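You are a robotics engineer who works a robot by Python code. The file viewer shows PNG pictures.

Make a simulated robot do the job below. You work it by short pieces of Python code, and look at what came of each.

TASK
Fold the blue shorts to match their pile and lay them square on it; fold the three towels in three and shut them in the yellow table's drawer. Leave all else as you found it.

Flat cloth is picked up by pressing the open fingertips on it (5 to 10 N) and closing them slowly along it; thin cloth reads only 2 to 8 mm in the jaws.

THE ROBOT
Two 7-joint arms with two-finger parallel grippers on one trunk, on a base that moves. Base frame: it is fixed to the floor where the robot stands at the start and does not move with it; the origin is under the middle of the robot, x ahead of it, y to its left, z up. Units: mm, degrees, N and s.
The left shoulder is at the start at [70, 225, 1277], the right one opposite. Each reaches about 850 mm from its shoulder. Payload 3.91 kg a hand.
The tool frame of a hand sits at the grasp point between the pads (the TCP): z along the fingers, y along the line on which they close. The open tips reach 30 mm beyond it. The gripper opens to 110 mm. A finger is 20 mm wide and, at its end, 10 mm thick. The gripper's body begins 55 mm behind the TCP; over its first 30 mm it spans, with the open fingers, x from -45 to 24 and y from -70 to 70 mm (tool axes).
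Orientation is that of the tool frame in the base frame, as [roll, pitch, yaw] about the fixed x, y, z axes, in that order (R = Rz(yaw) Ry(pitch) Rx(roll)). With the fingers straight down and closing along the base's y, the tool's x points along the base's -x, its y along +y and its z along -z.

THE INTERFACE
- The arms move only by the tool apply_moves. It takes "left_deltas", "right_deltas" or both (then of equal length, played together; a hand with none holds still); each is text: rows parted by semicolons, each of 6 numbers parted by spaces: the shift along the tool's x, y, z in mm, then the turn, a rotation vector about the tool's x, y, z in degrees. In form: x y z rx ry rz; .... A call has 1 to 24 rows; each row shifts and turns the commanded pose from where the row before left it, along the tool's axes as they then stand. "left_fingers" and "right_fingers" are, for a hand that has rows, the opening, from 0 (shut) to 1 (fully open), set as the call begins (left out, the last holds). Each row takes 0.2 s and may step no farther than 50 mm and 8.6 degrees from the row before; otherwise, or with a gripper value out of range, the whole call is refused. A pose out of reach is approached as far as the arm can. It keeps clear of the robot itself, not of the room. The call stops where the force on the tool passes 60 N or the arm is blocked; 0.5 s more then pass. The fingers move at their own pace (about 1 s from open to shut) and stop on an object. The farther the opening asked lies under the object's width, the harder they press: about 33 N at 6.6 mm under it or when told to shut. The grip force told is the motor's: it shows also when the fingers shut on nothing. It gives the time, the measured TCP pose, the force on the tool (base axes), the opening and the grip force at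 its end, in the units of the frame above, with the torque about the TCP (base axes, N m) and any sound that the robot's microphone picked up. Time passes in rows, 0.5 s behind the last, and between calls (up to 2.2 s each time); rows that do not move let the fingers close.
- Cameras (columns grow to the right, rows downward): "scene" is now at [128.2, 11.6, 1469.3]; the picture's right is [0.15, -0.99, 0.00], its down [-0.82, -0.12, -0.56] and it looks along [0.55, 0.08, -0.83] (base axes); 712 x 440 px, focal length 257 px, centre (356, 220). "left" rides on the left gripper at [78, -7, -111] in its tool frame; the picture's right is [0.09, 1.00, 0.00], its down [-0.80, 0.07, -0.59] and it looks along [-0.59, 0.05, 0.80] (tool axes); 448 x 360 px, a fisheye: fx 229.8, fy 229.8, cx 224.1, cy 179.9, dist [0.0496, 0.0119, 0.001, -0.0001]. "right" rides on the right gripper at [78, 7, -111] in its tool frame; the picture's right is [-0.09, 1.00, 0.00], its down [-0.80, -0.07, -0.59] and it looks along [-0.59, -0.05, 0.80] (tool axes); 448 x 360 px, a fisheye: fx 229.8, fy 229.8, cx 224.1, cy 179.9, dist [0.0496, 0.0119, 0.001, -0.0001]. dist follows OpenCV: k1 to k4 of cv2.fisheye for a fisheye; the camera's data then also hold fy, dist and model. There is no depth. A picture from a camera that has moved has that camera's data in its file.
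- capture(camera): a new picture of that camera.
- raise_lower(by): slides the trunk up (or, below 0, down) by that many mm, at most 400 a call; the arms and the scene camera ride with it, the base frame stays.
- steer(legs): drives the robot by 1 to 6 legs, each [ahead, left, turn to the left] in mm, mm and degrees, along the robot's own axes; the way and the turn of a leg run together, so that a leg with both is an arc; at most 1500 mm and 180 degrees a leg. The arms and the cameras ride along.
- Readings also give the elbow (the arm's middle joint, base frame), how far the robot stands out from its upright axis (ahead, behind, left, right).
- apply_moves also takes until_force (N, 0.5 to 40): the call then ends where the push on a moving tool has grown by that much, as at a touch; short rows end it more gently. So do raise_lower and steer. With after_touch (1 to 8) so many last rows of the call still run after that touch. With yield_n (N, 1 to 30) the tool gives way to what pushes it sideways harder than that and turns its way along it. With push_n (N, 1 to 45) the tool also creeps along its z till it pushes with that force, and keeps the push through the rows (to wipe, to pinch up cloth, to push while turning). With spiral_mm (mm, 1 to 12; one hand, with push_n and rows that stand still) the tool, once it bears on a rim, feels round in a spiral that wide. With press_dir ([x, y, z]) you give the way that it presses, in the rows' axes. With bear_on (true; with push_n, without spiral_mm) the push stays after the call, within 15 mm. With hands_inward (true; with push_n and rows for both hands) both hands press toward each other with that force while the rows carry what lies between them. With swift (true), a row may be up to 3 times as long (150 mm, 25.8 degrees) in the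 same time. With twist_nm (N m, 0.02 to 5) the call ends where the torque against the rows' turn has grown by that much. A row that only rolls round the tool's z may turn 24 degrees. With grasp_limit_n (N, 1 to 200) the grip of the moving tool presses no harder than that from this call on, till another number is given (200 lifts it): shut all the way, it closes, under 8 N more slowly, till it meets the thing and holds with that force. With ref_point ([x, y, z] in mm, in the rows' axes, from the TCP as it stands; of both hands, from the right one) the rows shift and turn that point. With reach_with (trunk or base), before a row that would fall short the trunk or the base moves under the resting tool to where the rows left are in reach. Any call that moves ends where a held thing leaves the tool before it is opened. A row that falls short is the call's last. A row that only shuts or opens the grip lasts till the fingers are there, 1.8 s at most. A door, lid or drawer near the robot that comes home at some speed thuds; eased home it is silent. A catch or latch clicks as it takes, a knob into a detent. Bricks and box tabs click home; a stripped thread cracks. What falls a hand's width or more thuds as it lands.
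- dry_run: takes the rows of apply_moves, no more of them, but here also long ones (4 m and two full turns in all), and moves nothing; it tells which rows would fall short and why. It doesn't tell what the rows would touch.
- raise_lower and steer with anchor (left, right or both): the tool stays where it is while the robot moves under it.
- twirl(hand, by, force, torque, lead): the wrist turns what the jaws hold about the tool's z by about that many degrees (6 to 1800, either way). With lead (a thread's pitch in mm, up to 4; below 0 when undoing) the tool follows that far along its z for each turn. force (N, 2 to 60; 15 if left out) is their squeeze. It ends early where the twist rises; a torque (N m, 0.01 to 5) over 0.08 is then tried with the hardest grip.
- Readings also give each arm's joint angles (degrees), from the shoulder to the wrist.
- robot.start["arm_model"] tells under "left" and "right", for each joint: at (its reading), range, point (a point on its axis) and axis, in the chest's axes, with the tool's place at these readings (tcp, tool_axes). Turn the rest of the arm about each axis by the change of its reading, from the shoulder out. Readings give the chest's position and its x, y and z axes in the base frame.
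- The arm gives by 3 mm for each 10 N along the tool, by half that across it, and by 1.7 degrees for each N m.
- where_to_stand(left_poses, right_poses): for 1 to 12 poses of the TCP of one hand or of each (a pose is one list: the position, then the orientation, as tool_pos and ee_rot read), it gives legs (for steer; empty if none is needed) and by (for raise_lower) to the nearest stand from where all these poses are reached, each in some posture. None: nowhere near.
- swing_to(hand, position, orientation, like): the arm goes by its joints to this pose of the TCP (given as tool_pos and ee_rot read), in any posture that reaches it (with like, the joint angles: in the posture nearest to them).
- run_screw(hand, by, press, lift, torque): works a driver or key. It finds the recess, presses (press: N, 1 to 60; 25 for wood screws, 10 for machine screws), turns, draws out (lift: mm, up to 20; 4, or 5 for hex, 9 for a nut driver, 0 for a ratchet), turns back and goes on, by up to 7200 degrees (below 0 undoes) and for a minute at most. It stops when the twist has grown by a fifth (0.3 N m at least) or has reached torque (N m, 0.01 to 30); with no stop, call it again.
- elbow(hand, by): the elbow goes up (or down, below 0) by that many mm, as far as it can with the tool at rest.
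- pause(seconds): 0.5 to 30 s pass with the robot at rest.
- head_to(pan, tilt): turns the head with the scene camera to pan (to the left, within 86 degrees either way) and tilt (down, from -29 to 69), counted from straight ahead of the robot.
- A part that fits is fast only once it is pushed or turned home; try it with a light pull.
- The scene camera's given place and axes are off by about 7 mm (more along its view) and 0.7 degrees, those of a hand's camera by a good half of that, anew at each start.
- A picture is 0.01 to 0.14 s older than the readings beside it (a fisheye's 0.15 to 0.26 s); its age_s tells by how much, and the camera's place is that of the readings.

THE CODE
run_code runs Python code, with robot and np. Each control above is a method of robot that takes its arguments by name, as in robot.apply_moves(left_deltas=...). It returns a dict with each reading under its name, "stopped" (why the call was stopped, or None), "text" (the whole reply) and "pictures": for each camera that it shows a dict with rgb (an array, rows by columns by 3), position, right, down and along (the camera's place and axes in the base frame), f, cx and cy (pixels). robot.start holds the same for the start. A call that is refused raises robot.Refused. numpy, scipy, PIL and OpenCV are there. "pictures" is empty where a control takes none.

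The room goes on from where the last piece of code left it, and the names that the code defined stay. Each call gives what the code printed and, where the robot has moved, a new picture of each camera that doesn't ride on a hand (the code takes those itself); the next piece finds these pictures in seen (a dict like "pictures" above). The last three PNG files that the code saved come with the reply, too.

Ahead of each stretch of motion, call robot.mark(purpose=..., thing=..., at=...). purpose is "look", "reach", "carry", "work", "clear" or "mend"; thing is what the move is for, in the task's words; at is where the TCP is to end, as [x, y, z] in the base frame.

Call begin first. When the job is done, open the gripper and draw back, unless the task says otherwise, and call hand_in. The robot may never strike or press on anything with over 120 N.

Request:
begin()

```text
The code runs in /workdir/runs/start0.
clock: 0.0
left_tool_pos: [295.0, 232.0, 788.0]
left_ee_rot: [180.0, -0.1, 180.0]
left_contact_force: [0.0, 0.0, 0.0]
left_torque: [0.0, 0.0, 0.0]
left_grip_width: 109.9
left_gripper_force: 0.1
left_joint angles: [-30.6, -1.7, 3.3, 119.1, -6.8, -88.3, 3.1]
left_elbow: [-66.0, 217.0, 1009.0]
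right_tool_pos: [305.4, -26.1, 822.9]
right_ee_rot: [-180.0, -0.1, -180.0]
right_contact_force: [0.0, 0.0, 0.0]
right_torque: [0.0, 0.0, 0.0]
right_grip_width: 109.9
right_gripper_force: 0.1
right_joint angles: [55.0, 20.9, -91.3, 103.9, -83.8, -35.1, 171.4]
right_elbow: [305.0, -313.0, 1112.0]
trunk travel left (down, up): [-772.0, 168.0]
robot x, y, heading: [0.4, -3.5, -0.2]
stands out: [410.0, 260.0, 300.0, 370.0]
chest position: [3.1, 0.4, 1277.1]
chest axes: [[1.0, 0.0, -0.0024], [0.0, 1.0, -0.0003], [0.0024, 0.0003, 1.0]]
head pan, tilt: [8.5, 56.1]
at 0 s; pictures: scene
```

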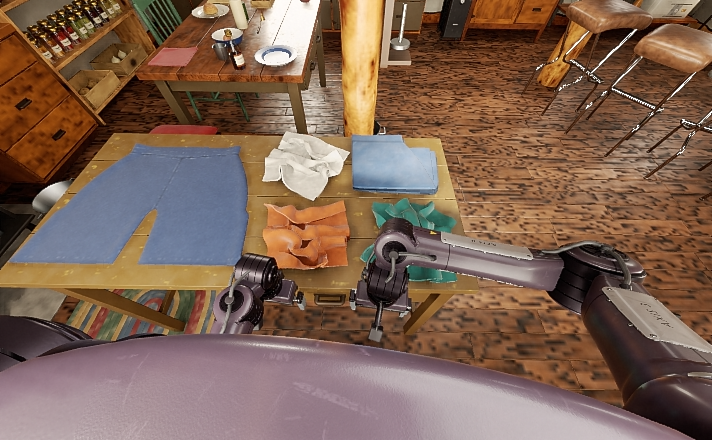

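```python
import numpy as np, cv2, json
from PIL import Image
print(robot.start.keys())
for k,v in robot.start.items():
    if k not in ('pictures',):
        print(k, v if len(str(v))<2500 else str(v)[:2500])
s=robot.start['pictures']['scene']
print({k:(v if k!='rgb' else v.shape) for k,v in s.items()})
def up(rgb,box,sc,name):
    x0,y0,x1,y1=box
    im=Image.fromarray(rgb[y0:y1,x0:x1]).resize(((x1-x0)*sc,(y1-y0)*sc),Image.LANCZOS)
    im.save(name)
up(s['rgb'],(0,100,500,360),3,'a.png')
l=robot.capture(camera='left'); r=robot.capture(camera='right')
print(l.keys())
L=l['pictures']['left'];R=r['pictures']['right']
print({k:(v if k!='rgb' else v.shape) for k,v in L.items()})
up(L['rgb'],(0,0,448,360),2,'l.png');up(R['rgb'],(0,0,448,360),2,'r.png')
```

```text
dict_keys(['stopped', 'text', 'clock', 'left_tool_pos', 'left_ee_rot', 'left_contact_force', 'left_torque', 'left_grip_width', 'left_gripper_force', 'left_joint angles', 'left_elbow', 'right_tool_pos', 'right_ee_rot', 'right_contact_force', 'right_torque', 'right_grip_width', 'right_gripper_force', 'right_joint angles', 'right_elbow', 'trunk travel left (down, up)', 'robot x, y, heading', 'stands out', 'chest position', 'chest axes', 'head pan, tilt', 'pictures', 'arm_model'])
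stopped None
text clock: 0.0
left_tool_pos: [295.0, 232.0, 788.0]
left_ee_rot: [180.0, -0.1, 180.0]
left_contact_force: [0.0, 0.0, 0.0]
left_torque: [0.0, 0.0, 0.0]
left_grip_width: 109.9
left_gripper_force: 0.1
left_joint angles: [-30.6, -1.7, 3.3, 119.1, -6.8, -88.3, 3.1]
left_elbow: [-66.0, 217.0, 1009.0]
right_tool_pos: [305.4, -26.1, 822.9]
right_ee_rot: [-180.0, -0.1, -180.0]
right_contact_force: [0.0, 0.0, 0.0]
right_torque: [0.0, 0.0, 0.0]
right_grip_width: 109.9
right_gripper_force: 0.1
right_joint angles: [55.0, 20.9, -91.3, 103.9, -83.8, -35.1, 171.4]
right_elbow: [305.0, -313.0, 1112.0]
trunk travel left (down, up): [-772.0, 168.0]
robot x, y, heading: [0.4, -3.5, -0.2]
stands out: [410.0, 260.0, 300.0, 370.0]
chest position: [3.1, 0.4, 1277.1]
chest axes: [[1.0, 0.0, -0.0024], [0.0, 1.0, -0.0003], [0.0024, 0.0003, 1.0]]
head pan, tilt: [8.5, 56.1]
clock 0.0
left_tool_pos [295.0, 232.0, 788.0]
left_ee_rot [180.0, -0.1, 180.0]
left_contact_force [0.0, 0.0, 0.0]
left_torque [0.0, 0.0, 0.0]
left_grip_width 109.9
left_gripper_force 0.1
left_joint angles [-30.6, -1.7, 3.3, 119.1, -6.8, -88.3, 3.1]
left_elbow [-66.0, 217.0, 1009.0]
right_tool_pos [305.4, -26.1, 822.9]
right_ee_rot [-180.0, -0.1, -180.0]
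right_contact_force [0.0, 0.0, 0.0]
right_torque [0.0, 0.0, 0.0]
right_grip_width 109.9
right_gripper_force 0.1
right_joint angles [55.0, 20.9, -91.3, 103.9, -83.8, -35.1, 171.4]
right_elbow [305.0, -313.0, 1112.0]
trunk travel left (down, up) [-772.0, 168.0]
robot x, y, heading [0.4, -3.5, -0.2]
stands out [410.0, 260.0, 300.0, 370.0]
chest position [3.1, 0.4, 1277.1]
chest axes [[1.0, 0.0, -0.0024], [0.0, 1.0, -0.0003], [0.0024, 0.0003, 1.0]]
head pan, tilt [8.5, 56.1]
arm_model {'left': {'at': [-30.64, -1.73, 3.33, 119.06, -6.81, -88.31, 3.09], 'range': [[-66.0, 170.0], [-23.0, 147.0], [-147.0, 147.0], [2.0, 144.0], [-84.0, 84.0], [-115.0, 115.0], [-172.0, 172.0]], 'point': [[66.9, 154.6, 0.4], [66.9, 224.6, 0.4], [21.3, 221.9, -77.1], [-68.1, 216.8, -268.1], [215.7, 235.4, -295.5], [290.6, 231.4, -297.4], [290.8, 231.5, -352.4]], 'axis': [[0.0, -1.0, -0.0003], [0.8616, 0.0002, -0.5075], [0.5073, 0.03, 0.8612], [0.0653, -0.9979, -0.0037], [0.026, -0.002, 0.9997], [-0.0534, -0.9986, -0.0007], [-0.0034, -0.0005, 1.0]], 'slides': [False, False, False, False, False, False, False], 'tcp': [291.2, 231.5, -487.4], 'tool_axes': [[-1.0, -0.0005, -0.0034], [-0.0005, 1.0, 0.0005], [0.0034, 0.0005, -1.0]]}, 'right': {'at': [54.97, 20.88, -91.34, 103.89, -83.77, -35.09, 171.4], 'range': [[-66.0, 170.0], [-23.0, 147.0], [-147.0, 147.0], [2.0, 144.0], [-84.0, 84.0], [-115.0, 115.0], [-172.0, 172.0]], 'point': [[66.9, -155.4, 0.3], [66.9, -225.4, 0.3], [135.9, -257.5, -47.8], [302.4, -313.6, -164.6], [343.4, -33.2, -201.1], [300.9, -26.8, -262.6], [301.1, -26.7, -317.6]], 'axis': [[0.0, -1.0, -0.0003], [-0.5721, 0.0003, -0.8202], [0.7663, -0.3563, -0.5346], [0.5788, 0.0216, 0.8152], [0.8108, -0.1217, -0.5725], [0.1491, 0.9888, 0.001], [0.003, 0.0006, -1.0]], 'slides': [False, False,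 False, False, False, False, False], 'tcp': [301.5, -26.7, -452.6], 'tool_axes': [[-1.0, -0.0004, -0.003], [-0.0004, 1.0, 0.0006], [0.003, 0.0006, -1.0]]}}
{'position': array([ 128.2,   11.6, 1469.3]), 'right': array([ 0.1476, -0.9891,  0.    ]), 'down': array([-0.8222, -0.1227, -0.5558]), 'along': array([ 0.5497,  0.0821, -0.8313]), 'f': 257.2, 'cx': 356.0, 'cy': 220.0, 'age_s': 0.036, 'rgb': (440, 712, 3)}
dict_keys(['stopped', 'text', 'taken', 'pictures'])
{'position': array([217.1, 225.3, 899.6]), 'right': array([-0.089 ,  0.9961,  0.    ]), 'down': array([0.8021, 0.0716, 0.5929]), 'along': array([ 0.5905,  0.0527, -0.8053]), 'f': 229.8, 'cx': 224.1, 'cy': 179.9, 'fy': 229.8, 'dist': array([ 0.0496,  0.0119,  0.001 , -0.0001]), 'model': 'fisheye', 'age_s': 0.222, 'rgb': (360, 448, 3)}
at 0 s; pictures: a.png, l.png, r.png
```

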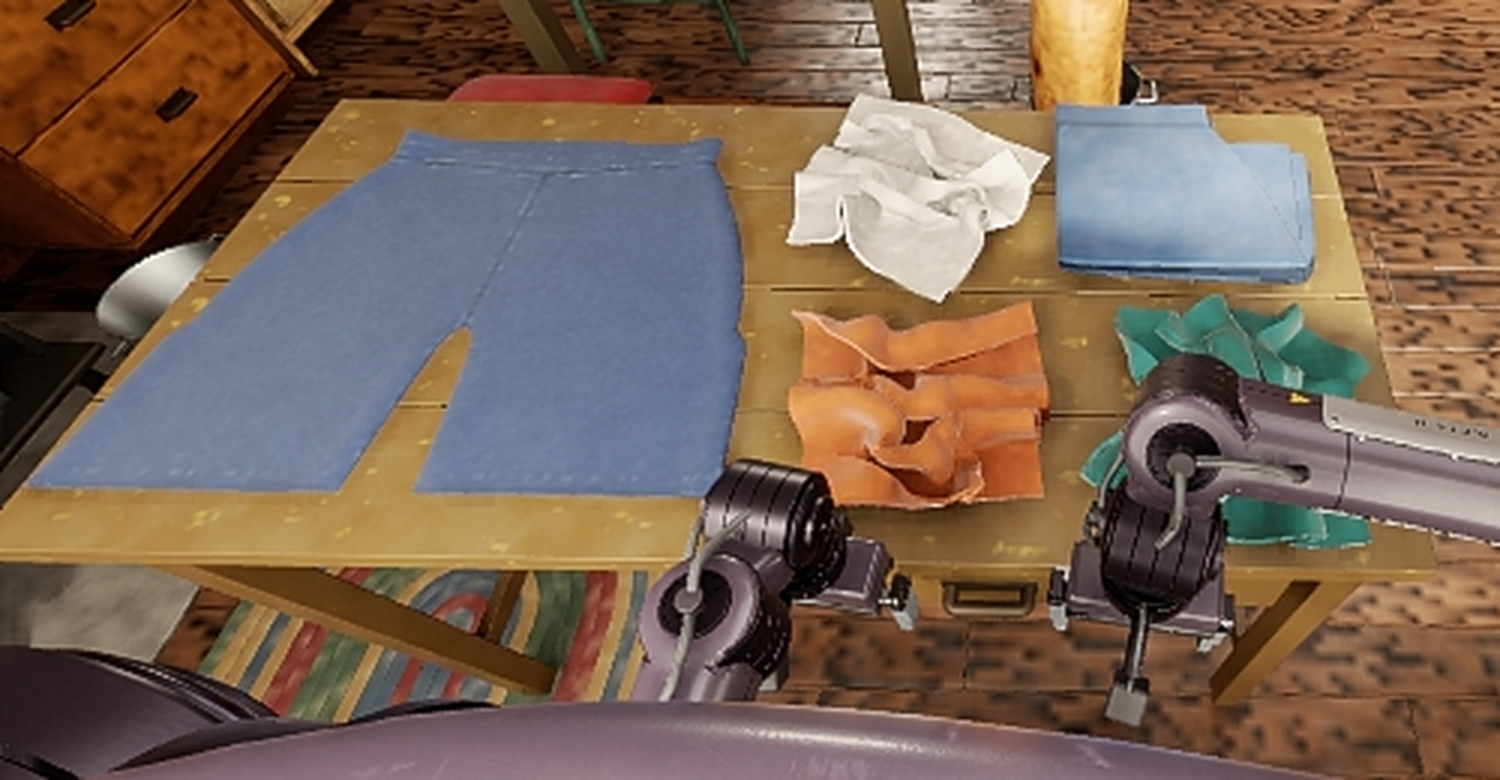

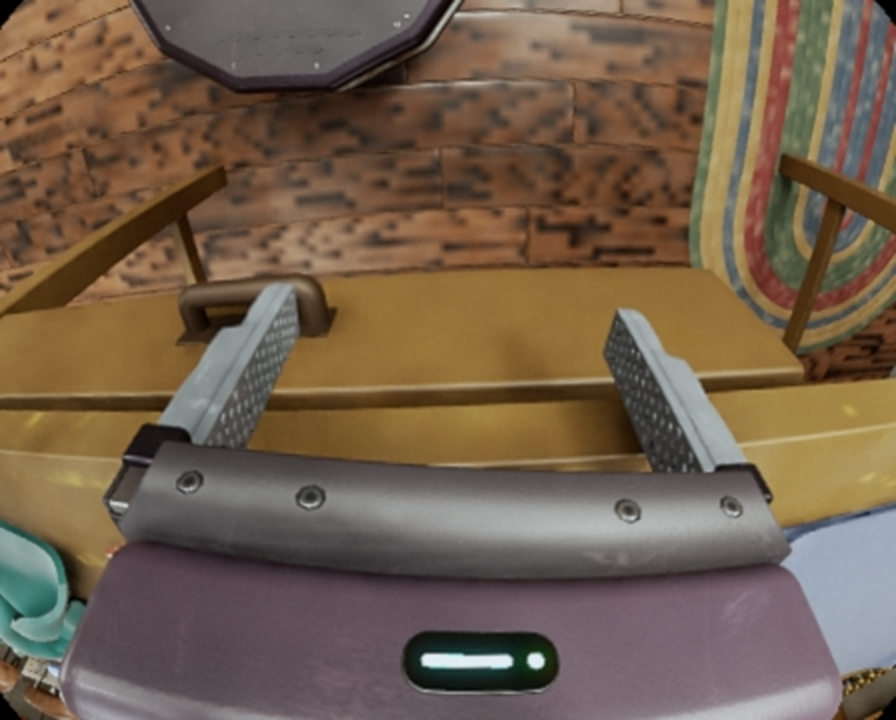

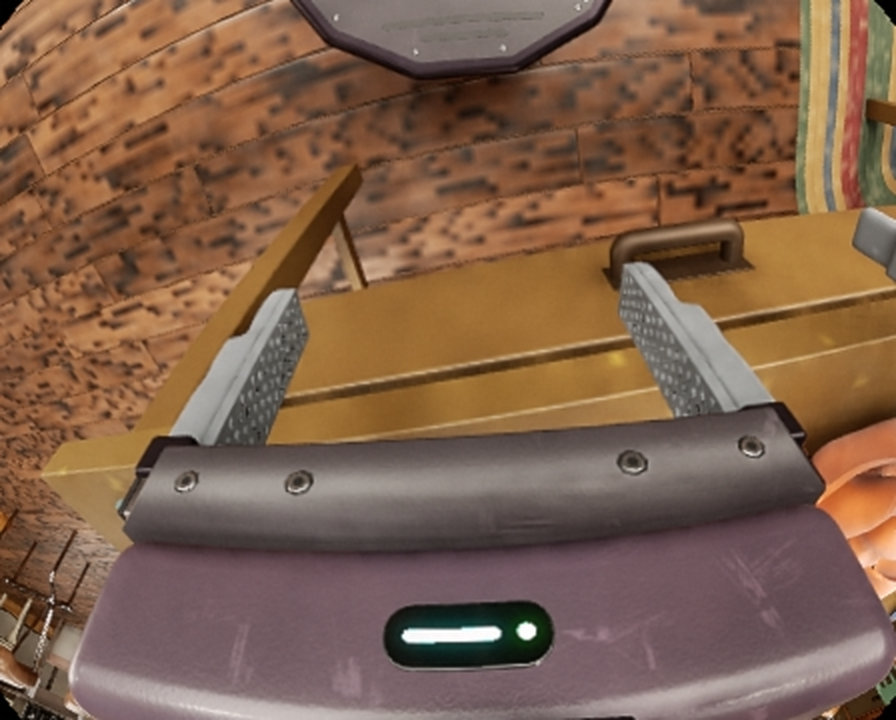

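```python
from scipy.spatial.transform import Rotation as Rot
def ray(p,u,v):
    if p.get('model')=='fisheye':
        K=np.array([[p['f'],0,p['cx']],[0,p['fy'],p['cy']],[0,0,1.]])
        xd=(u-p['cx'])/p['f']; yd=(v-p['cy'])/p['fy']; rd=np.hypot(xd,yd); k=p['dist']; th=rd
        for _ in range(20):
            f=th*(1+k[0]*th**2+k[1]*th**4+k[2]*th**6+k[3]*th**8)-rd
            df=1+3*k[0]*th**2+5*k[1]*th**4+7*k[2]*th**6+9*k[3]*th**8
            th-=f/df
        s=np.sin(th)/max(rd,1e-9)
        d=xd*s*np.array(p['right'])+yd*s*np.array(p['down'])+np.cos(th)*np.array(p['along'])
    else:
        d=(u-p['cx'])/p['f']*np.array(p['right'])+(v-p['cy'])/p['f']*np.array(p['down'])+np.array(p['along'])
    return np.array(p['position'],float),d/np.linalg.norm(d)
def onz(p,u,v,z):
    o,d=ray(p,u,v); return o+d*(z-o[2])/d[2]
def proj(p,P):
    P=np.asarray(P,float); d=P-np.array(p['position'])
    x=d@np.array(p['right']);y=d@np.array(p['down']);z=d@np.array(p['along'])
    if p.get('model')=='fisheye':
        r=np.hypot(x,y); th=np.arctan2(r,z); k=p['dist']
        td=th*(1+k[0]*th**2+k[1]*th**4+k[2]*th**6+k[3]*th**8)
        return np.stack([p['cx']+p['f']*td*x/np.maximum(r,1e-9),p['cy']+p['fy']*td*y/np.maximum(r,1e-9)],-1)
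    return np.stack([p['cx']+p['f']*x/z,p['cy']+p['f']*y/z],-1)
def tri(obs):
    A=np.zeros((3,3));b=np.zeros(3)
    rs=[ray(*o) for o in obs]
    for o,d in rs:
        M=np.eye(3)-np.outer(d,d);A+=M;b+=M@o
    X=np.linalg.solve(A,b)
    return X.round(1),[round(float(np.linalg.norm(np.cross(X-o,d))),1) for o,d in rs]
s0=s;L0=L;R0=R
up(s['rgb'],(290,265,370,320),12,'a.png')
up(L['rgb'],(70,120,190,220),8,'l.png')
up(R['rgb'],(290,90,400,200),8,'r.png')
# table's front right top corner
print(tri([(s,1437/3,100+567/3),(R,43/2,474/2)]))
print(tri([(s,990/3,100+607/3),(R,680/2,236/2),(L,252/2,292/2)]))
```

```text
(array([ 393.7, -278.6,  803.6]), [6.2, 6.2])
(array([340.4, 122.9, 672.5]), [2.5, 6.1, 3.9])
at 0 s; pictures: a.png, l.png, r.png
```

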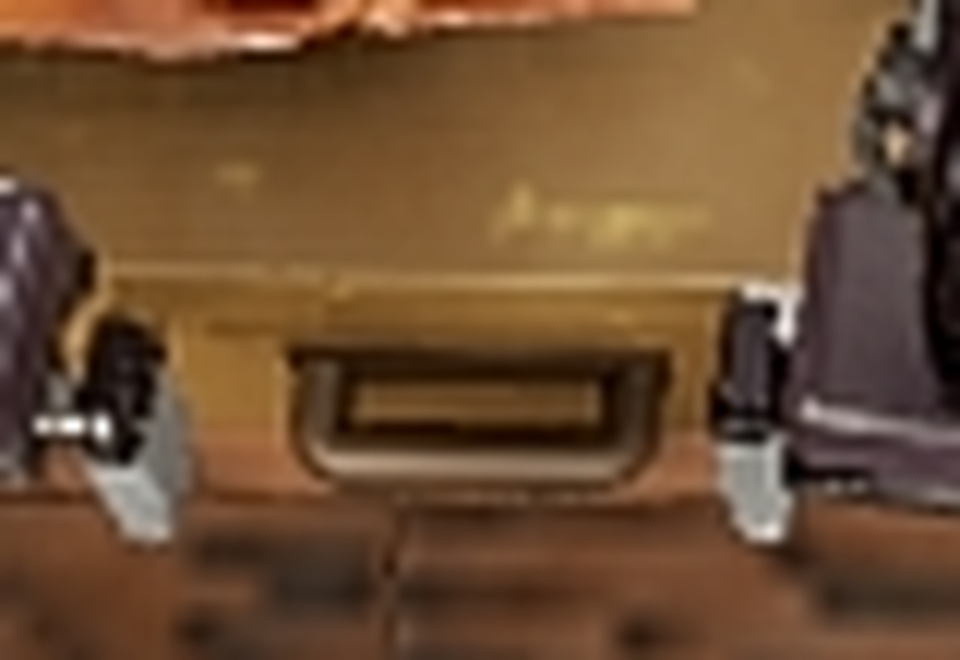

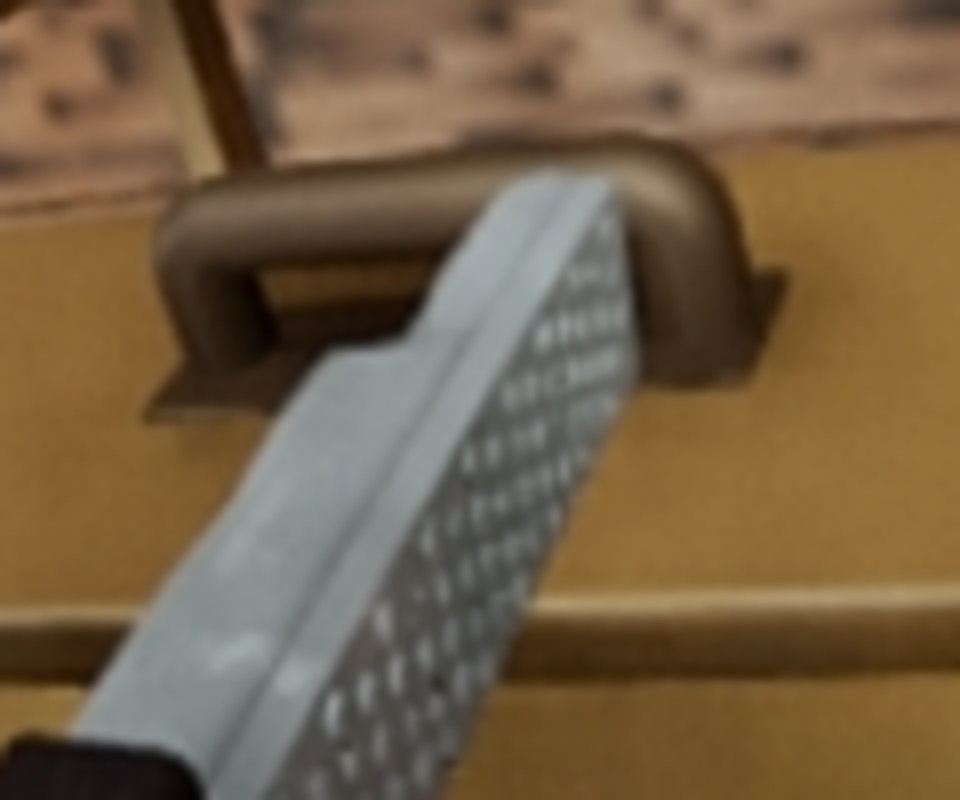

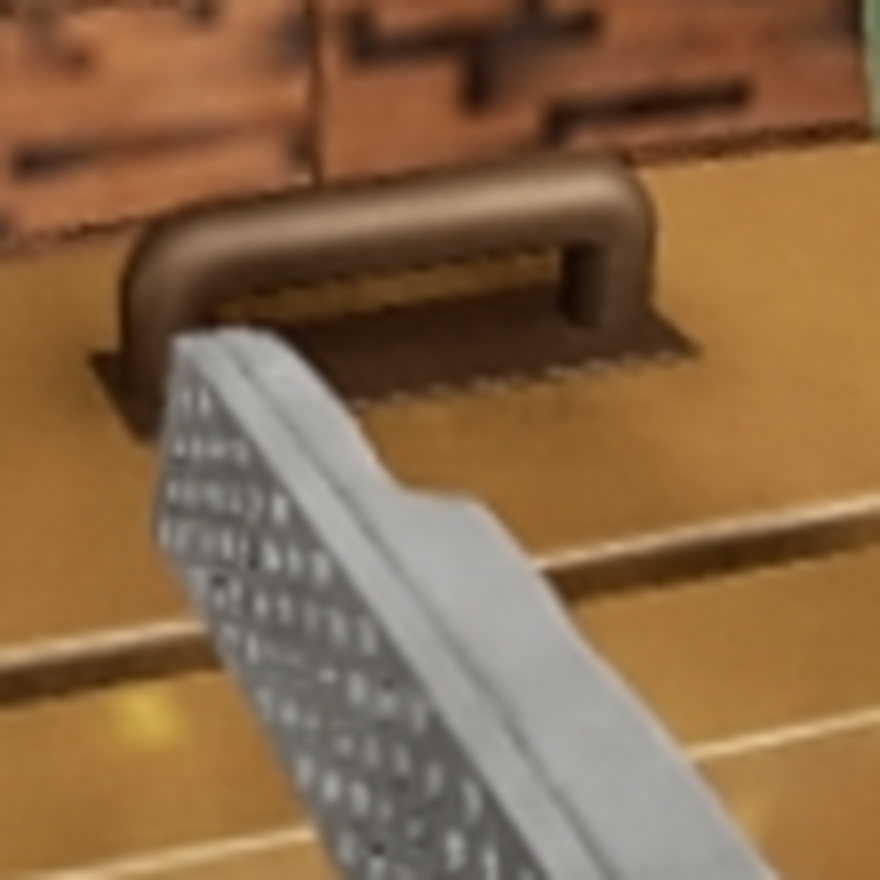

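```python
print('plate top -y',tri([(L,70+142/8,120+418/8),(R,290+140/8,90+441/8),(s,290+670/12,265+352/12)]))
print('plate top +y',tri([(L,70+748/8,120+385/8),(R,290+702/8,90+352/8),(s,290+286/12,265+352/12)]))
print('plate top -y',tri([(L,70+142/8,120+418/8),(R,290+140/8,90+441/8)]))
print('plate top +y',tri([(L,70+748/8,120+385/8),(R,290+702/8,90+352/8)]))
print('plate bot +y',tri([(L,70+790/8,120+270/8),(R,290+650/8,90+305/8)]))
# table's top front edge
for z in (740,760,780,790,800):
    print(z,[onz(s,u,v,z).round(0).tolist() for u,v in [(5/3,100+560/3),(600/3,100+562/3),(290+400/12,265+275/12),(1437/3,100+567/3)]])
    print('   R',[onz(R,u/2,v/2,z).round(0).tolist() for u,v in [(43,474),(350,429),(580,390),(880,338)]])
    print('   L',[onz(L,u/2,v/2,z).round(0).tolist() for u,v in [(10,449),(110,456),(780,441),(890,428)]])
```

```text
plate top -y (array([366.9,  75.7, 692.3]), [4.4, 6.1, 3.2])
plate top +y (array([352.7, 172.6, 693.9]), [4.3, 5.1, 2.2])
plate top -y (array([366.7,  73.9, 691.5]), [5.0, 5.0])
plate top +y (array([352.4, 171.3, 693.9]), [4.6, 4.6])
plate bot +y (array([350.8, 173.1, 671.8]), [1.4, 1.4])
740 [[228.0, 1068.0, 740.0], [311.0, 497.0, 740.0], [362.0, 142.0, 740.0], [426.0, -304.0, 740.0]]
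   R [[465.0, -407.0, 740.0], [416.0, -95.0, 740.0], [397.0, 41.0, 740.0], [376.0, 257.0, 740.0]]
   L [[443.0, -76.0, 740.0], [429.0, 29.0, 740.0], [377.0, 441.0, 740.0], [365.0, 545.0, 740.0]]
760 [[225.0, 1039.0, 760.0], [306.0, 484.0, 760.0], [356.0, 139.0, 760.0], [417.0, -295.0, 760.0]]
   R [[441.0, -367.0, 760.0], [396.0, -87.0, 760.0], [379.0, 35.0, 760.0], [361.0, 229.0, 760.0]]
   L [[415.0, -38.0, 760.0], [402.0, 54.0, 760.0], [357.0, 414.0, 760.0], [347.0, 505.0, 760.0]]
780 [[222.0, 1010.0, 780.0], [301.0, 470.0, 780.0], [349.0, 135.0, 780.0], [409.0, -286.0, 780.0]]
   R [[416.0, -327.0, 780.0], [377.0, -79.0, 780.0], [362.0, 29.0, 780.0], [346.0, 200.0, 780.0]]
   L [[387.0, -0.0, 780.0], [376.0, 78.0, 780.0], [337.0, 387.0, 780.0], [328.0, 465.0, 780.0]]
790 [[221.0, 996.0, 790.0], [299.0, 464.0, 790.0], [346.0, 133.0, 790.0], [405.0, -282.0, 790.0]]
   R [[404.0, -307.0, 790.0], [367.0, -75.0, 790.0], [353.0, 26.0, 790.0], [338.0, 186.0, 790.0]]
   L [[372.0, 18.0, 790.0], [362.0, 90.0, 790.0], [327.0, 373.0, 790.0], [319.0, 445.0, 790.0]]
800 [[220.0, 981.0, 800.0], [296.0, 457.0, 800.0], [343.0, 132.0, 800.0], [401.0, -278.0, 800.0]]
   R [[392.0, -287.0, 800.0], [357.0, -71.0, 800.0], [344.0, 23.0, 800.0], [330.0, 172.0, 800.0]]
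   L [[358.0, 37.0, 800.0], [349.0, 103.0, 800.0], [317.0, 360.0, 800.0], [310.0, 425.0, 800.0]]
at 0 s; pictures: none, as the robot has not moved
```

```python
A=np.radians(8.2); ZT=795.
U=np.array([np.cos(A),np.sin(A),0]);V=np.array([-np.sin(A),np.cos(A),0])
def T(u,v,z): return u*U+v*V+np.array([0,0,z])
def toT(P): P=np.asarray(P); return np.array([P@U,P@V,P[2]])
def ortho(p,ur=(300,1100),vr=(-400,1050),z=None,sc=1.0,name='o.png',grid=100,marks=None,lines=None):
    z=ZT if z is None else z
    us=np.arange(ur[1],ur[0],-1/sc); vs=np.arange(vr[1],vr[0],-1/sc)
    vv,uu=np.meshgrid(vs,us)
    P=uu[...,None]*U+vv[...,None]*V+np.array([0,0,z])
    px=proj(p,P).astype(np.float32)
    im=cv2.remap(p['rgb'],px[...,0]-0.5,px[...,1]-0.5,cv2.INTER_CUBIC)
    raw=im.copy()
    f=lambda u,v:(int(round((vr[1]-v)*sc)),int(round((ur[1]-u)*sc)))
    if grid:
        ov=im.copy()
        for u in range(int(np.ceil(ur[0]/grid))*grid,int(ur[1]),grid):
            cv2.line(ov,f(u,vr[0]),f(u,vr[1]),(255,255,255),1)
        for v in range(int(np.ceil(vr[0]/grid))*grid,int(vr[1]),grid):
            cv2.line(ov,f(ur[0],v),f(ur[1],v),(255,255,255),1)
        im=cv2.addWeighted(ov,0.3,im,0.7,0)
        for u in range(int(np.ceil(ur[0]/grid))*grid,int(ur[1]),grid):
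            cv2.putText(im,str(u),(2,f(u,0)[1]-2),0,0.45,(255,255,0),1,cv2.LINE_AA)
        for v in range(int(np.ceil(vr[0]/grid))*grid,int(vr[1]),grid):
            cv2.putText(im,str(v),(f(0,v)[0]+2,12),0,0.45,(255,255,0),1,cv2.LINE_AA)
    if marks is not None:
        for m in marks: cv2.circle(im,f(m[0],m[1]),4,(255,0,255),1,cv2.LINE_AA)
    if lines is not None:
        for ln in lines: cv2.polylines(im,[np.array([f(a[0],a[1]) for a in ln])],False,(255,0,0),1,cv2.LINE_AA)
    if name: Image.fromarray(im).save(name)
    return raw
ortho(s,ur=(280,1120));
up(s['rgb'],(240,120,480,300),6,'a.png')
```

```text
at 0 s; pictures: o.png, a.png
```

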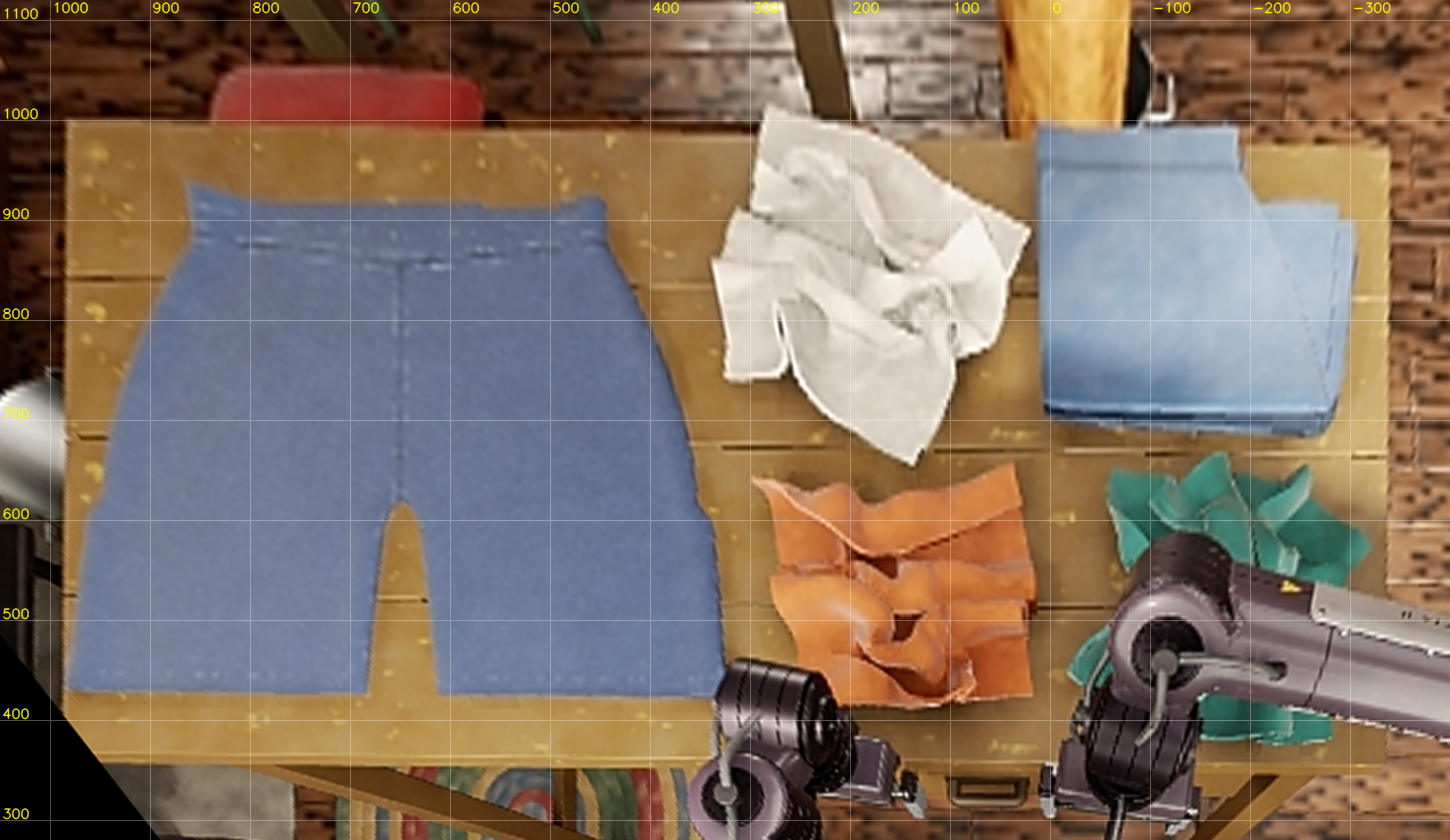

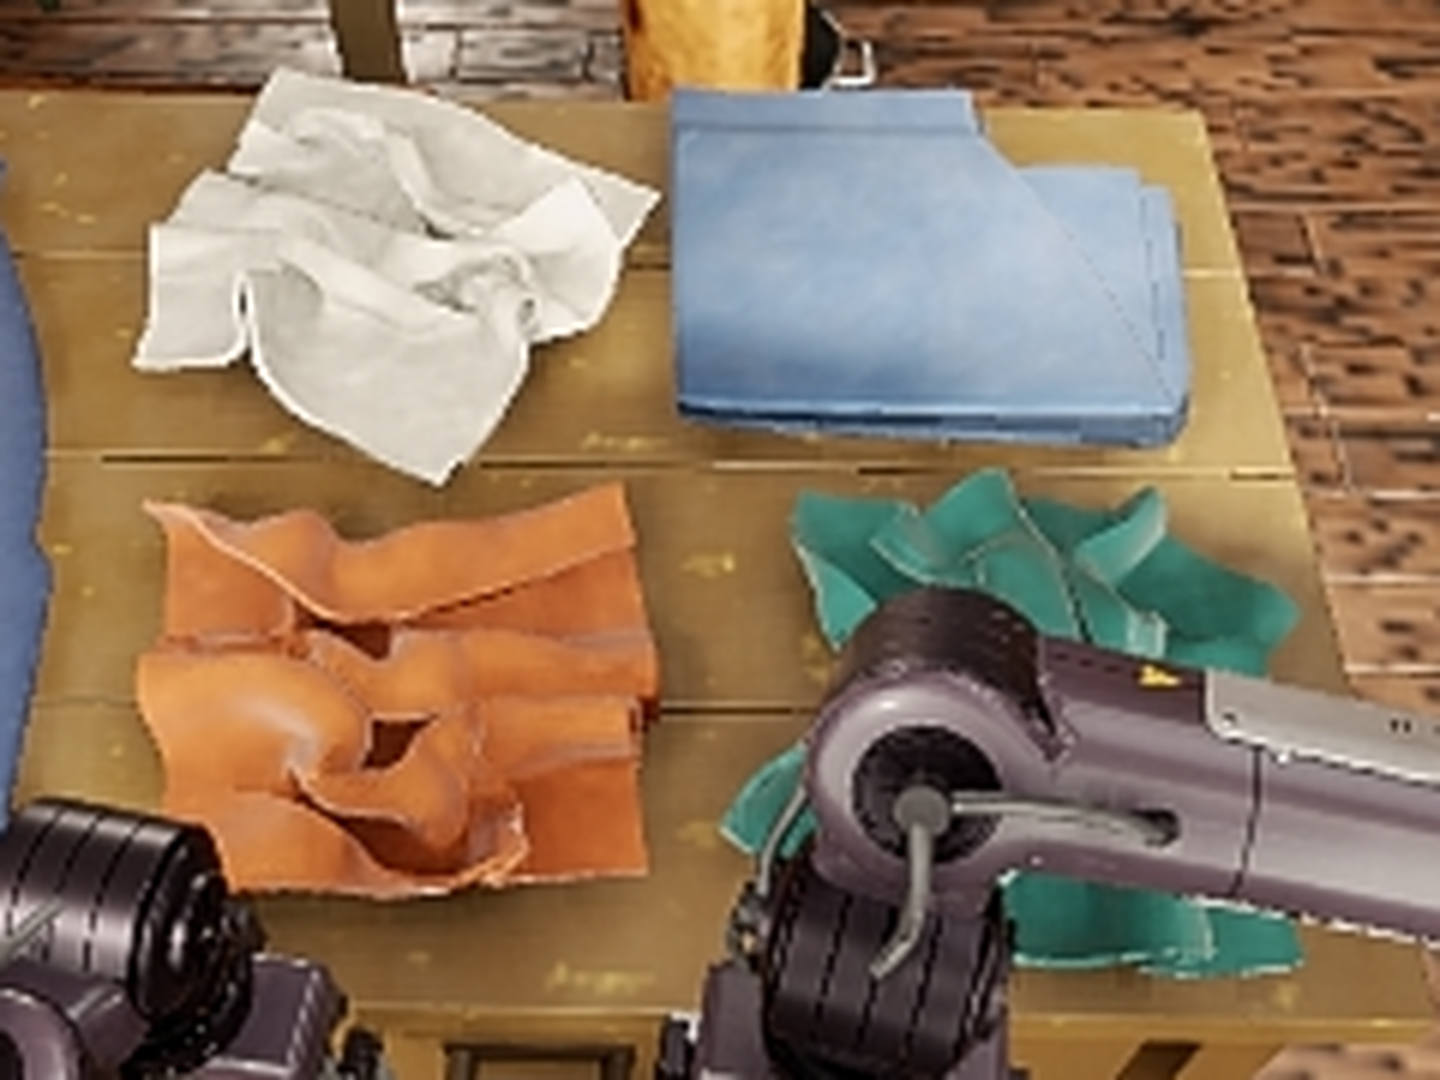

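```python
for nm,(u,v) in dict(FLleg=(552/3,100+692/3),FRleg=(1222/3,100+700/3),rug=(200/3,100+665/3),mat=(150/3,100+662/3),black=(100/3,100+345/3),black2=(0,100+480/3)).items():
    print(nm,toT(onz(s,u,v,0)).round())
print('FL leg L',toT(onz(L,783/2,165/2,0)).round(),'FR leg L',toT(onz(L,224/2,178/2,0)).round(),toT(onz(R,355/2,175/2,0)).round())
print('base front',[toT(onz(L,u/2,v/2,150)).round() for u,v in [(165,58),(240,90),(335,88),(420,50)]])
# drawer front corners
print('drawer top-left', [toT(onz(L,803/2,370/2,z)).round() for z in (740,750,760)])
print('drawer bot-left', [toT(onz(L,706/2,268/2,z)).round() for z in (600,620,640)])
ortho(s,ur=(-300,1300),vr=(-900,2200),z=0,sc=0.45,grid=200,name='o.png')
up(s['rgb'],(0,130,240,360),5,'a.png')
AM=robot.start['arm_model']
def fk(side,q):
    m=AM[side]; Tm=np.eye(4); pts=[]
    for i in range(7):
        ax=np.array(m['axis'][i]);ax/=np.linalg.norm(ax);p=np.array(m['point'][i])
        pts.append(Tm[:3,:3]@p+Tm[:3,3])
        Rm=Rot.from_rotvec(ax*np.radians(q[i]-m['at'][i])).as_matrix()
        M=np.eye(4);M[:3,:3]=Rm;M[:3,3]=p-Rm@p
        Tm=Tm@M
    tcp=Tm[:3,:3]@np.array(m['tcp'])+Tm[:3,3]
    Rt=Tm[:3,:3]@np.array(m['tool_axes']).T
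    return tcp,Rt,np.array(pts)
for sd in ('left','right'):
    print(fk(sd,[0,0,0,0,0,0,0]))
```

```text
FLleg [396. 913.   0.]
FRleg [ 389. -278.    0.]
rug [ 438. 1568.    0.]
mat [ 443. 1662.    0.]
black [1141. 2245.    0.]
black2 [ 800. 2213.    0.]
FL leg L [420. 916.   0.] FR leg L [ 419. -280.    0.] [ 393. -286.    0.]
base front [array([ 169., -262.,  150.]), array([ 250., -139.,  150.]), array([271.,  17., 150.]), array([227., 151., 150.])]
drawer top-left [array([381., 373., 740.]), array([373., 361., 750.]), array([364., 350., 760.])]
drawer bot-left [array([390., 384., 600.]), array([380., 371., 620.]), array([371., 358., 640.])]
(array([  68.95681897,  224.78067376, -849.61320754]), array([[-1.00000289e+00,  1.90515533e-04,  2.45047715e-03],
       [ 1.89455387e-04,  1.00000020e+00,  2.58770663e-04],
       [-2.45017816e-03,  2.60936819e-04, -1.00000287e+00]]), array([[ 6.69000000e+01,  1.54600000e+02,  4.00000000e-01],
       [ 6.69107025e+01,  2.24599999e+02,  4.02931885e-01],
       [ 6.71739088e+01,  2.24619607e+02, -8.95572278e+01],
       [ 8.76320414e+01,  2.24707074e+02, -2.99511573e+02],
       [ 6.82971202e+01,  2.24701107e+02, -5.84582303e+02],
       [ 6.85411514e+01,  2.24725878e+02, -6.59612695e+02],
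       [ 6.86850511e+01,  2.24813199e+02, -7.14612892e+02]]))
(array([  68.96328995, -225.24806371, -849.80720136]), array([[-1.00000193e+00,  5.67578593e-05,  2.29988714e-03],
       [ 5.56043661e-05,  1.00000022e+00,  2.79762482e-04],
       [-2.29963145e-03,  2.81092519e-04, -1.00000200e+00]]), array([[ 6.69000000e+01, -1.55400000e+02,  3.00000000e-01],
       [ 6.69171959e+01, -2.25399997e+02,  2.91054111e-01],
       [ 6.71602390e+01, -2.25402342e+02, -8.97365024e+01],
       [ 8.77113968e+01, -2.25288011e+02, -2.99711112e+02],
       [ 6.83538490e+01, -2.25242718e+02, -5.84777233e+02],
       [ 6.85559679e+01, -2.25148752e+02, -6.59806630e+02],
       [ 6.86578422e+01, -2.25204834e+02, -7.14806961e+02]]))
at 0 s; pictures: o.png, a.png
```

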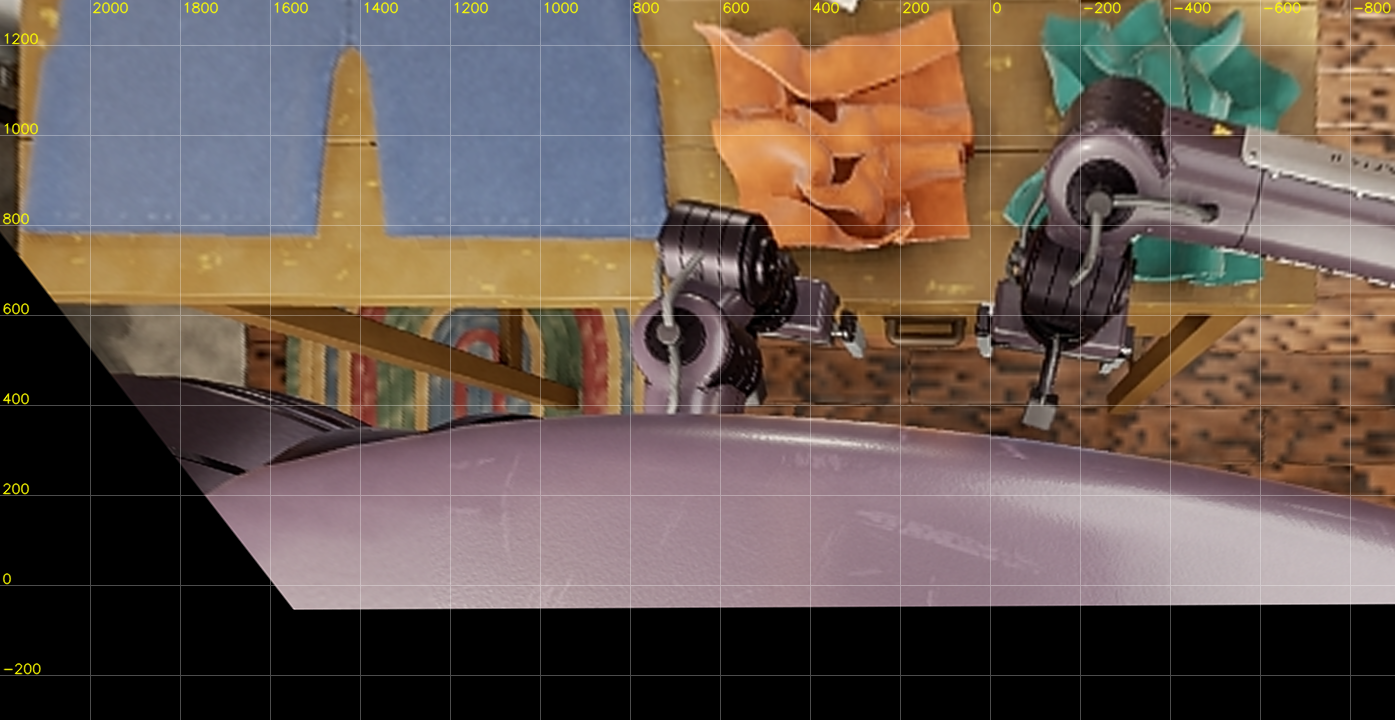

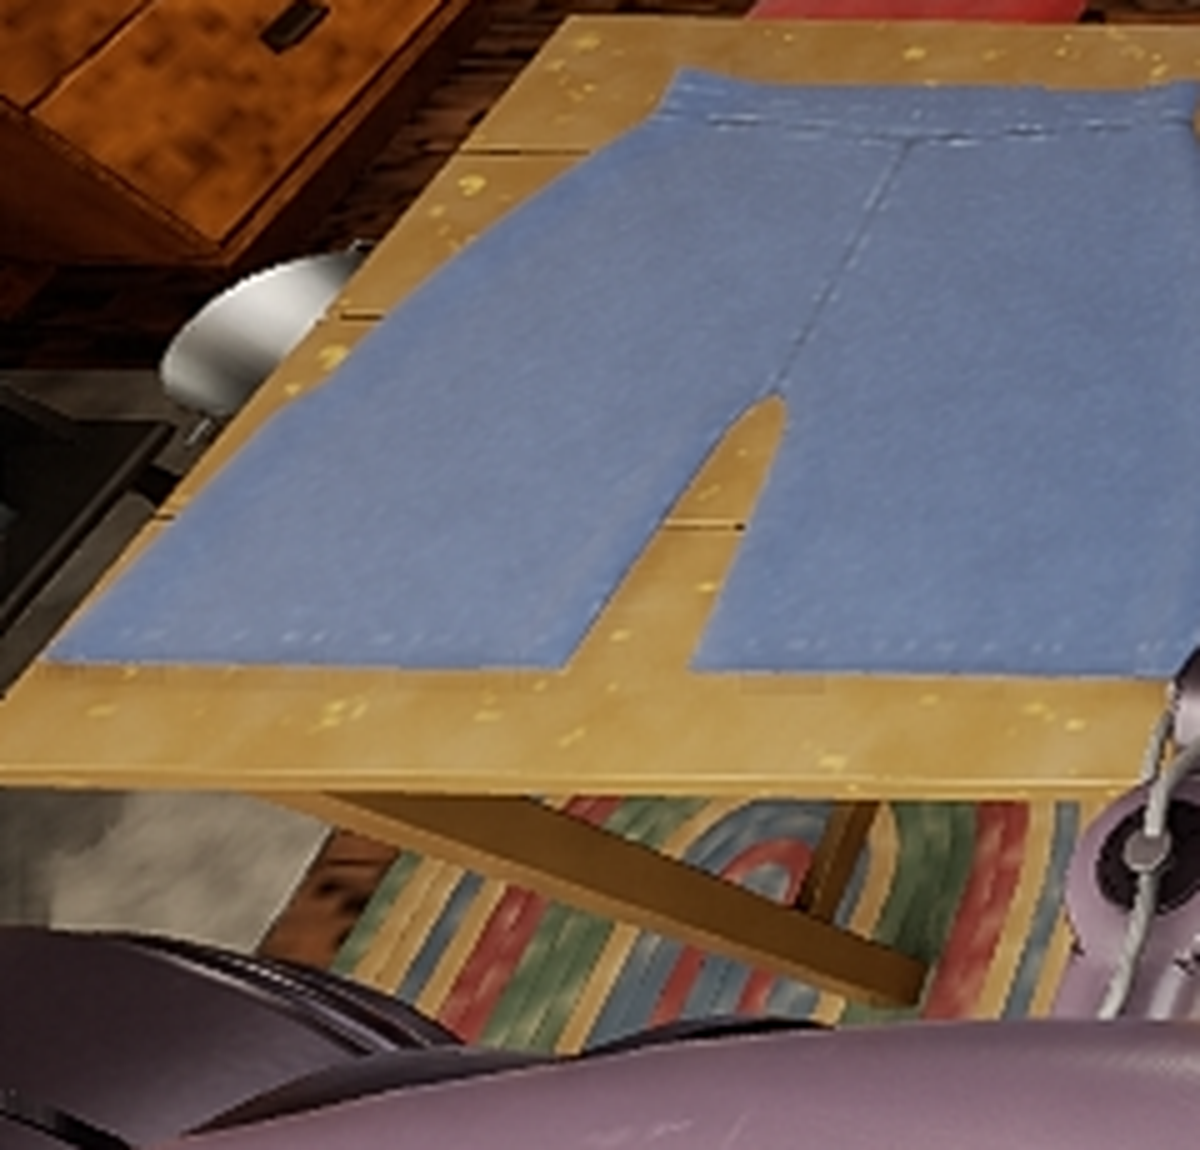

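```python
from scipy.optimize import least_squares
ST={}
def upd(r):
    for k,v in r.items():
        if k not in('pictures','text'): ST[k]=v
    return r
upd(robot.start)
def pose(h): return np.array(ST[h+'_tool_pos'],float),Rot.from_euler('xyz',ST[h+'_ee_rot'],degrees=True)
RT=Rot.from_euler('z',A)
R0d=Rot.from_matrix(np.array([[-1,0,0],[0,1,0],[0,0,-1.]]))
def ori(yaw=0,fwd=0,side=0,spin=0):
    """table axes. spin about tool z (as seen from above, ccw), then lean: fwd>0 tips point to +u, side>0 tips point to +v; then yaw"""
    return RT*Rot.from_euler('z',yaw,degrees=True)*Rot.from_euler('x',side,degrees=True)*Rot.from_euler('y',-fwd,degrees=True)*Rot.from_euler('z',spin,degrees=True)*R0d
def stance():
    c=np.array(ST['chest position']);ax=np.array(ST['chest axes'])
    return toT(c),np.degrees(np.arctan2(ax[0][1],ax[0][0])-A)
def chestT(cu,cv,cz,th): return T(cu,cv,cz),RT*Rot.from_euler('z',th,degrees=True)
def ik(side,P,Rw,ch,q0=None,qn=None,w=0.05):
    c,Rc=ch; p=Rc.inv().apply(P-c); Rm=(Rc.inv()*Rw)
    rg=np.array(AM[side]['range']); mid=rg.mean(1); half=(rg[:,1]-rg[:,0])/2
    if qn is None: qn=np.array([20,30,0,80,0,-60,0.])
    if q0 is None: q0=qn
    def f(q):
        t,Rt,_=fk(side,q)
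        return np.r_[t-p,200*(Rot.from_matrix(Rt)*Rm.inv()).as_rotvec(),w*(q-qn)*np.array([1,1,1,.3,1,1,.3])*0.3, 2*((q-mid)/half)**6]
    so=least_squares(f,np.clip(q0,rg[:,0]+1,rg[:,1]-1),bounds=(rg[:,0],rg[:,1]),max_nfev=60)
    t,Rt,pts=fk(side,so.x)
    return so.x,np.linalg.norm(so.fun[:6]),toT(Rc.apply(pts[3])+c),toT(Rc.apply(pts[5])+c)
def test(side,uvz,Rw,st):
    ch=chestT(*st); q,e,el,wr=ik(side,T(*uvz),Rw,ch)
    print(side,uvz,'rf',ch[1].inv().apply(T(*uvz)-ch[0]).round(),'q',q.round(),'err %.1f'%e,'elbow',el.round())
    return q
print(ori(fwd=30).as_matrix().round(2),ori(side=30).as_matrix().round(2))
for cz in (1150,1230):
  for st in [(140,660,cz,30)]:
    print(st)
    test('left',(460,950,828),ori(),st);test('right',(880,835,822),ori(fwd=30),st)
    test('left',(460,800,1000),ori(side=10),st);test('right',(880,745,930),ori(fwd=30,side=10),st)
  for st in [(140,280,cz,44)]:
    print(st)
    test('left',(460,500,1000),ori(side=20),st);test('right',(880,555,930),ori(fwd=30,side=20),st)
    test('left',(460,350,835),ori(side=40),st);test('right',(880,465,830),ori(fwd=30,side=40),st)
```

```text
[[-0.86 -0.14  0.49]
 [-0.12  0.99  0.07]
 [-0.5   0.   -0.87]] [[-0.99 -0.12 -0.07]
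 [-0.14  0.86  0.49]
 [ 0.    0.5  -0.87]]
(140, 660, 1150, 30)
left (460, 950, 828) rf [ 422.   91. -322.] q [   4.   -2.  -21.  115.    0. -115.   -9.] err 15.9 elbow [128. 895. 853.]
right (880, 835, 822) rf [ 728. -218. -328.] q [ 46.   7. -23.  55.   2. -76.  44.] err 0.0 elbow [522. 590. 957.]
left (460, 800, 1000) rf [ 347.  -39. -150.] q [  13.   -0.  -48.  130.    0. -115.   17.] err 109.7 elbow [165. 915. 862.]
right (880, 745, 930) rf [ 683. -296. -220.] q [ 38.   7.   0.  82.   1. -89.  29.] err 0.0 elbow [501. 566. 928.]
(140, 280, 1150, 44)
left (460, 500, 1000) rf [ 383.  -64. -150.] q [  26.   -2.  -53.  119.    0. -115.    5.] err 97.0 elbow [153. 572. 888.]
right (880, 555, 930) rf [ 723. -316. -220.] q [ 43.   8.   1.  73.  -1. -81.  46.] err 0.0 elbow [530. 284. 946.]
left (460, 350, 835) rf [ 279. -172. -315.] q [  32.  -15.  -88.   87.    0. -115.   36.] err 63.0 elbow [209. 524. 910.]
right (880, 465, 830) rf [ 661. -381. -320.] q [ 21.  17.  18.  80. -42. -50.  82.] err 0.0 elbow [496. 183. 891.]
(140, 660, 1230, 30)
left (460, 950, 828) rf [ 422.   91. -402.] q [   2.    0.  -22.  105.    4. -107.  -12.] err 0.0 elbow [114. 899. 931.]
right (880, 835, 822) rf [ 728. -218. -408.] q [ 46.   4. -24.  42.   5. -64.  44.] err 0.0 elbow [ 515.  601. 1035.]
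left (460, 800, 1000) rf [ 347.  -39. -230.] q [  11.    2.  -50.  123.    0. -115.   19.] err 70.4 elbow [149. 918. 938.]
right (880, 745, 930) rf [ 683. -296. -300.] q [ 32.   8.   0.  78.  -3. -79.  34.] err 0.0 elbow [482. 552. 989.]
(140, 280, 1230, 44)
left (460, 500, 1000) rf [ 383.  -64. -230.] q [  24.    0.  -56.  113.    0. -115.    9.] err 60.3 elbow [137. 569. 961.]
right (880, 555, 930) rf [ 723. -316. -300.] q [ 38.   9.  -0.  68.  -4. -70.  50.] err 0.0 elbow [ 519.  268. 1008.]
left (460, 350, 835) rf [ 279. -172. -395.] q [  29.  -19.  -92.   72.    0. -115.   40.] err 20.0 elbow [210. 496. 988.]
right (880, 465, 830) rf [ 661. -381. -400.] q [ 18.  18.  12.  71. -32. -38.  76.] err 0.0 elbow [489. 170. 967.]
at 0 s; pictures: none, as the robot has not moved
```

```python
rng=np.random.default_rng(0)
def ikbest(side,P,Rw,ch,n=6):
    rg=np.array(AM[side]['range']); best=None
    sg=1 if side=='left' else -1
    seeds=[[20,30,0,80,0,-60,0],[20,50,-40,90,-50*sg,-80,0],[20,50,-40,90,50*sg,-80,0],[40,70,-70,100,-70,-60,0],[40,70,-70,100,70,-60,0],[0,40,20,100,30,-90,0]]
    for q0 in seeds[:n]:
        q,e,el,wr=ik(side,P,Rw,ch,q0=np.array(q0,float),w=0.0)
        mg=np.min(np.minimum(q-rg[:,0],rg[:,1]-q))
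        sc=mg-e*3
        if best is None or sc>best[0]: best=(sc,q,e,el,mg)
    return best
def test(side,uvz,Rw,st):
    ch=chestT(*st); sc,q,e,el,mg=ikbest(side,T(*uvz),Rw,ch)
    print(side,uvz,'rf',ch[1].inv().apply(T(*uvz)-ch[0]).round(),'q',q.round(),'err %.1f mg %.0f'%(e,mg),'elbow',el.round())
    return q
import time;t0=time.time()
for cz in (1230,1280):
  for st in [(130,670,cz,28)]:
    print(st)
    test('left',(460,950,828),ori(fwd=10),st);test('right',(880,835,822),ori(fwd=35),st)
    test('left',(460,800,1000),ori(fwd=20,side=10),st);test('right',(880,745,930),ori(fwd=35,side=10),st)
  for st in [(130,290,cz,42)]:
    print(st)
    test('left',(460,500,1000),ori(fwd=20,side=20),st);test('right',(880,555,930),ori(fwd=35,side=20),st)
    test('left',(460,350,835),ori(fwd=10,side=40),st);test('right',(880,465,830),ori(fwd=35,side=40),st)
print(time.time()-t0)
```

```text
(130, 670, 1230, 28)
left (460, 950, 828) rf [ 423.   92. -402.] q [  81.   34. -107.  106.  -63.  -20.  131.] err 0.0 mg 21 elbow [ 236. 1155. 1183.]
right (880, 835, 822) rf [ 740. -206. -408.] q [ 55.  11. -50.  37. -24. -54.  85.] err 0.0 mg 34 elbow [ 537.  584. 1073.]
left (460, 800, 1000) rf [ 352.  -40. -230.] q [105.   5. -97. 119. -84.  -9. 172.] err 9.7 mg 0 elbow [ 337. 1042. 1308.]
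right (880, 745, 930) rf [ 697. -286. -300.] q [ 39.  23. -16.  73. -41. -67.  82.] err 0.0 mg 43 elbow [ 515.  493. 1025.]
(130, 290, 1230, 42)
left (460, 500, 1000) rf [ 386.  -65. -230.] q [ 121.   -7. -110.  113.  -70.   -4.  163.] err 0.0 mg 9 elbow [ 255.  633. 1379.]
right (880, 555, 930) rf [ 735. -305. -300.] q [ 44.  24. -22.  64. -31. -60.  93.] err 0.0 mg 47 elbow [ 561.  221. 1045.]
left (460, 350, 835) rf [ 285. -176. -395.] q [  32.  -17.  -96.   77.   -0. -115.   44.] err 0.8 mg 0 elbow [212. 519. 992.]
right (880, 465, 830) rf [ 674. -372. -400.] q [ 20.  30.  -9.  71. -24. -30.  93.] err 0.0 mg 53 elbow [510. 128. 992.]
(130, 670, 1280, 28)
left (460, 950, 828) rf [ 423.   92. -452.] q [ -5.   1. -23. 104.  22. -89. -27.] err 0.0 mg 24 elbow [ 77. 893. 980.]
right (880, 835, 822) rf [ 740. -206. -458.] q [ 53.   2. -41.  23.  -5. -47.  64.] err 0.0 mg 21 elbow [ 516.  620. 1113.]
left (460, 800, 1000) rf [ 352.  -40. -280.] q [  17.    9.  -59.  123.    1. -112.   29.] err 0.1 mg 3 elbow [155. 970. 997.]
right (880, 745, 930) rf [ 697. -286. -350.] q [ 40.  27. -27.  68. -37. -58.  88.] err 0.0 mg 47 elbow [ 521.  476. 1083.]
(130, 290, 1280, 42)
left (460, 500, 1000) rf [ 386.  -65. -280.] q [ 112.   -8. -113.  110.  -72.  -13.  162.] err 0.0 mg 10 elbow [ 276.  641. 1382.]
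right (880, 555, 930) rf [ 735. -305. -350.] q [ 42.  23. -26.  59. -23. -55.  89.] err 0.0 mg 46 elbow [ 554.  221. 1086.]
left (460, 350, 835) rf [ 285. -176. -445.] q [  30.  -18.  -98.   69.   -4. -108.   49.] err 0.1 mg 5 elbow [ 206.  509. 1037.]
right (880, 465, 830) rf [ 674. -372. -450.] q [ 22.  32. -19.  62. -18. -21.  95.] err 0.0 mg 55 elbow [ 518.  132. 1048.]
5.803768157958984
at 0 s; pictures: none, as the robot has not moved
```

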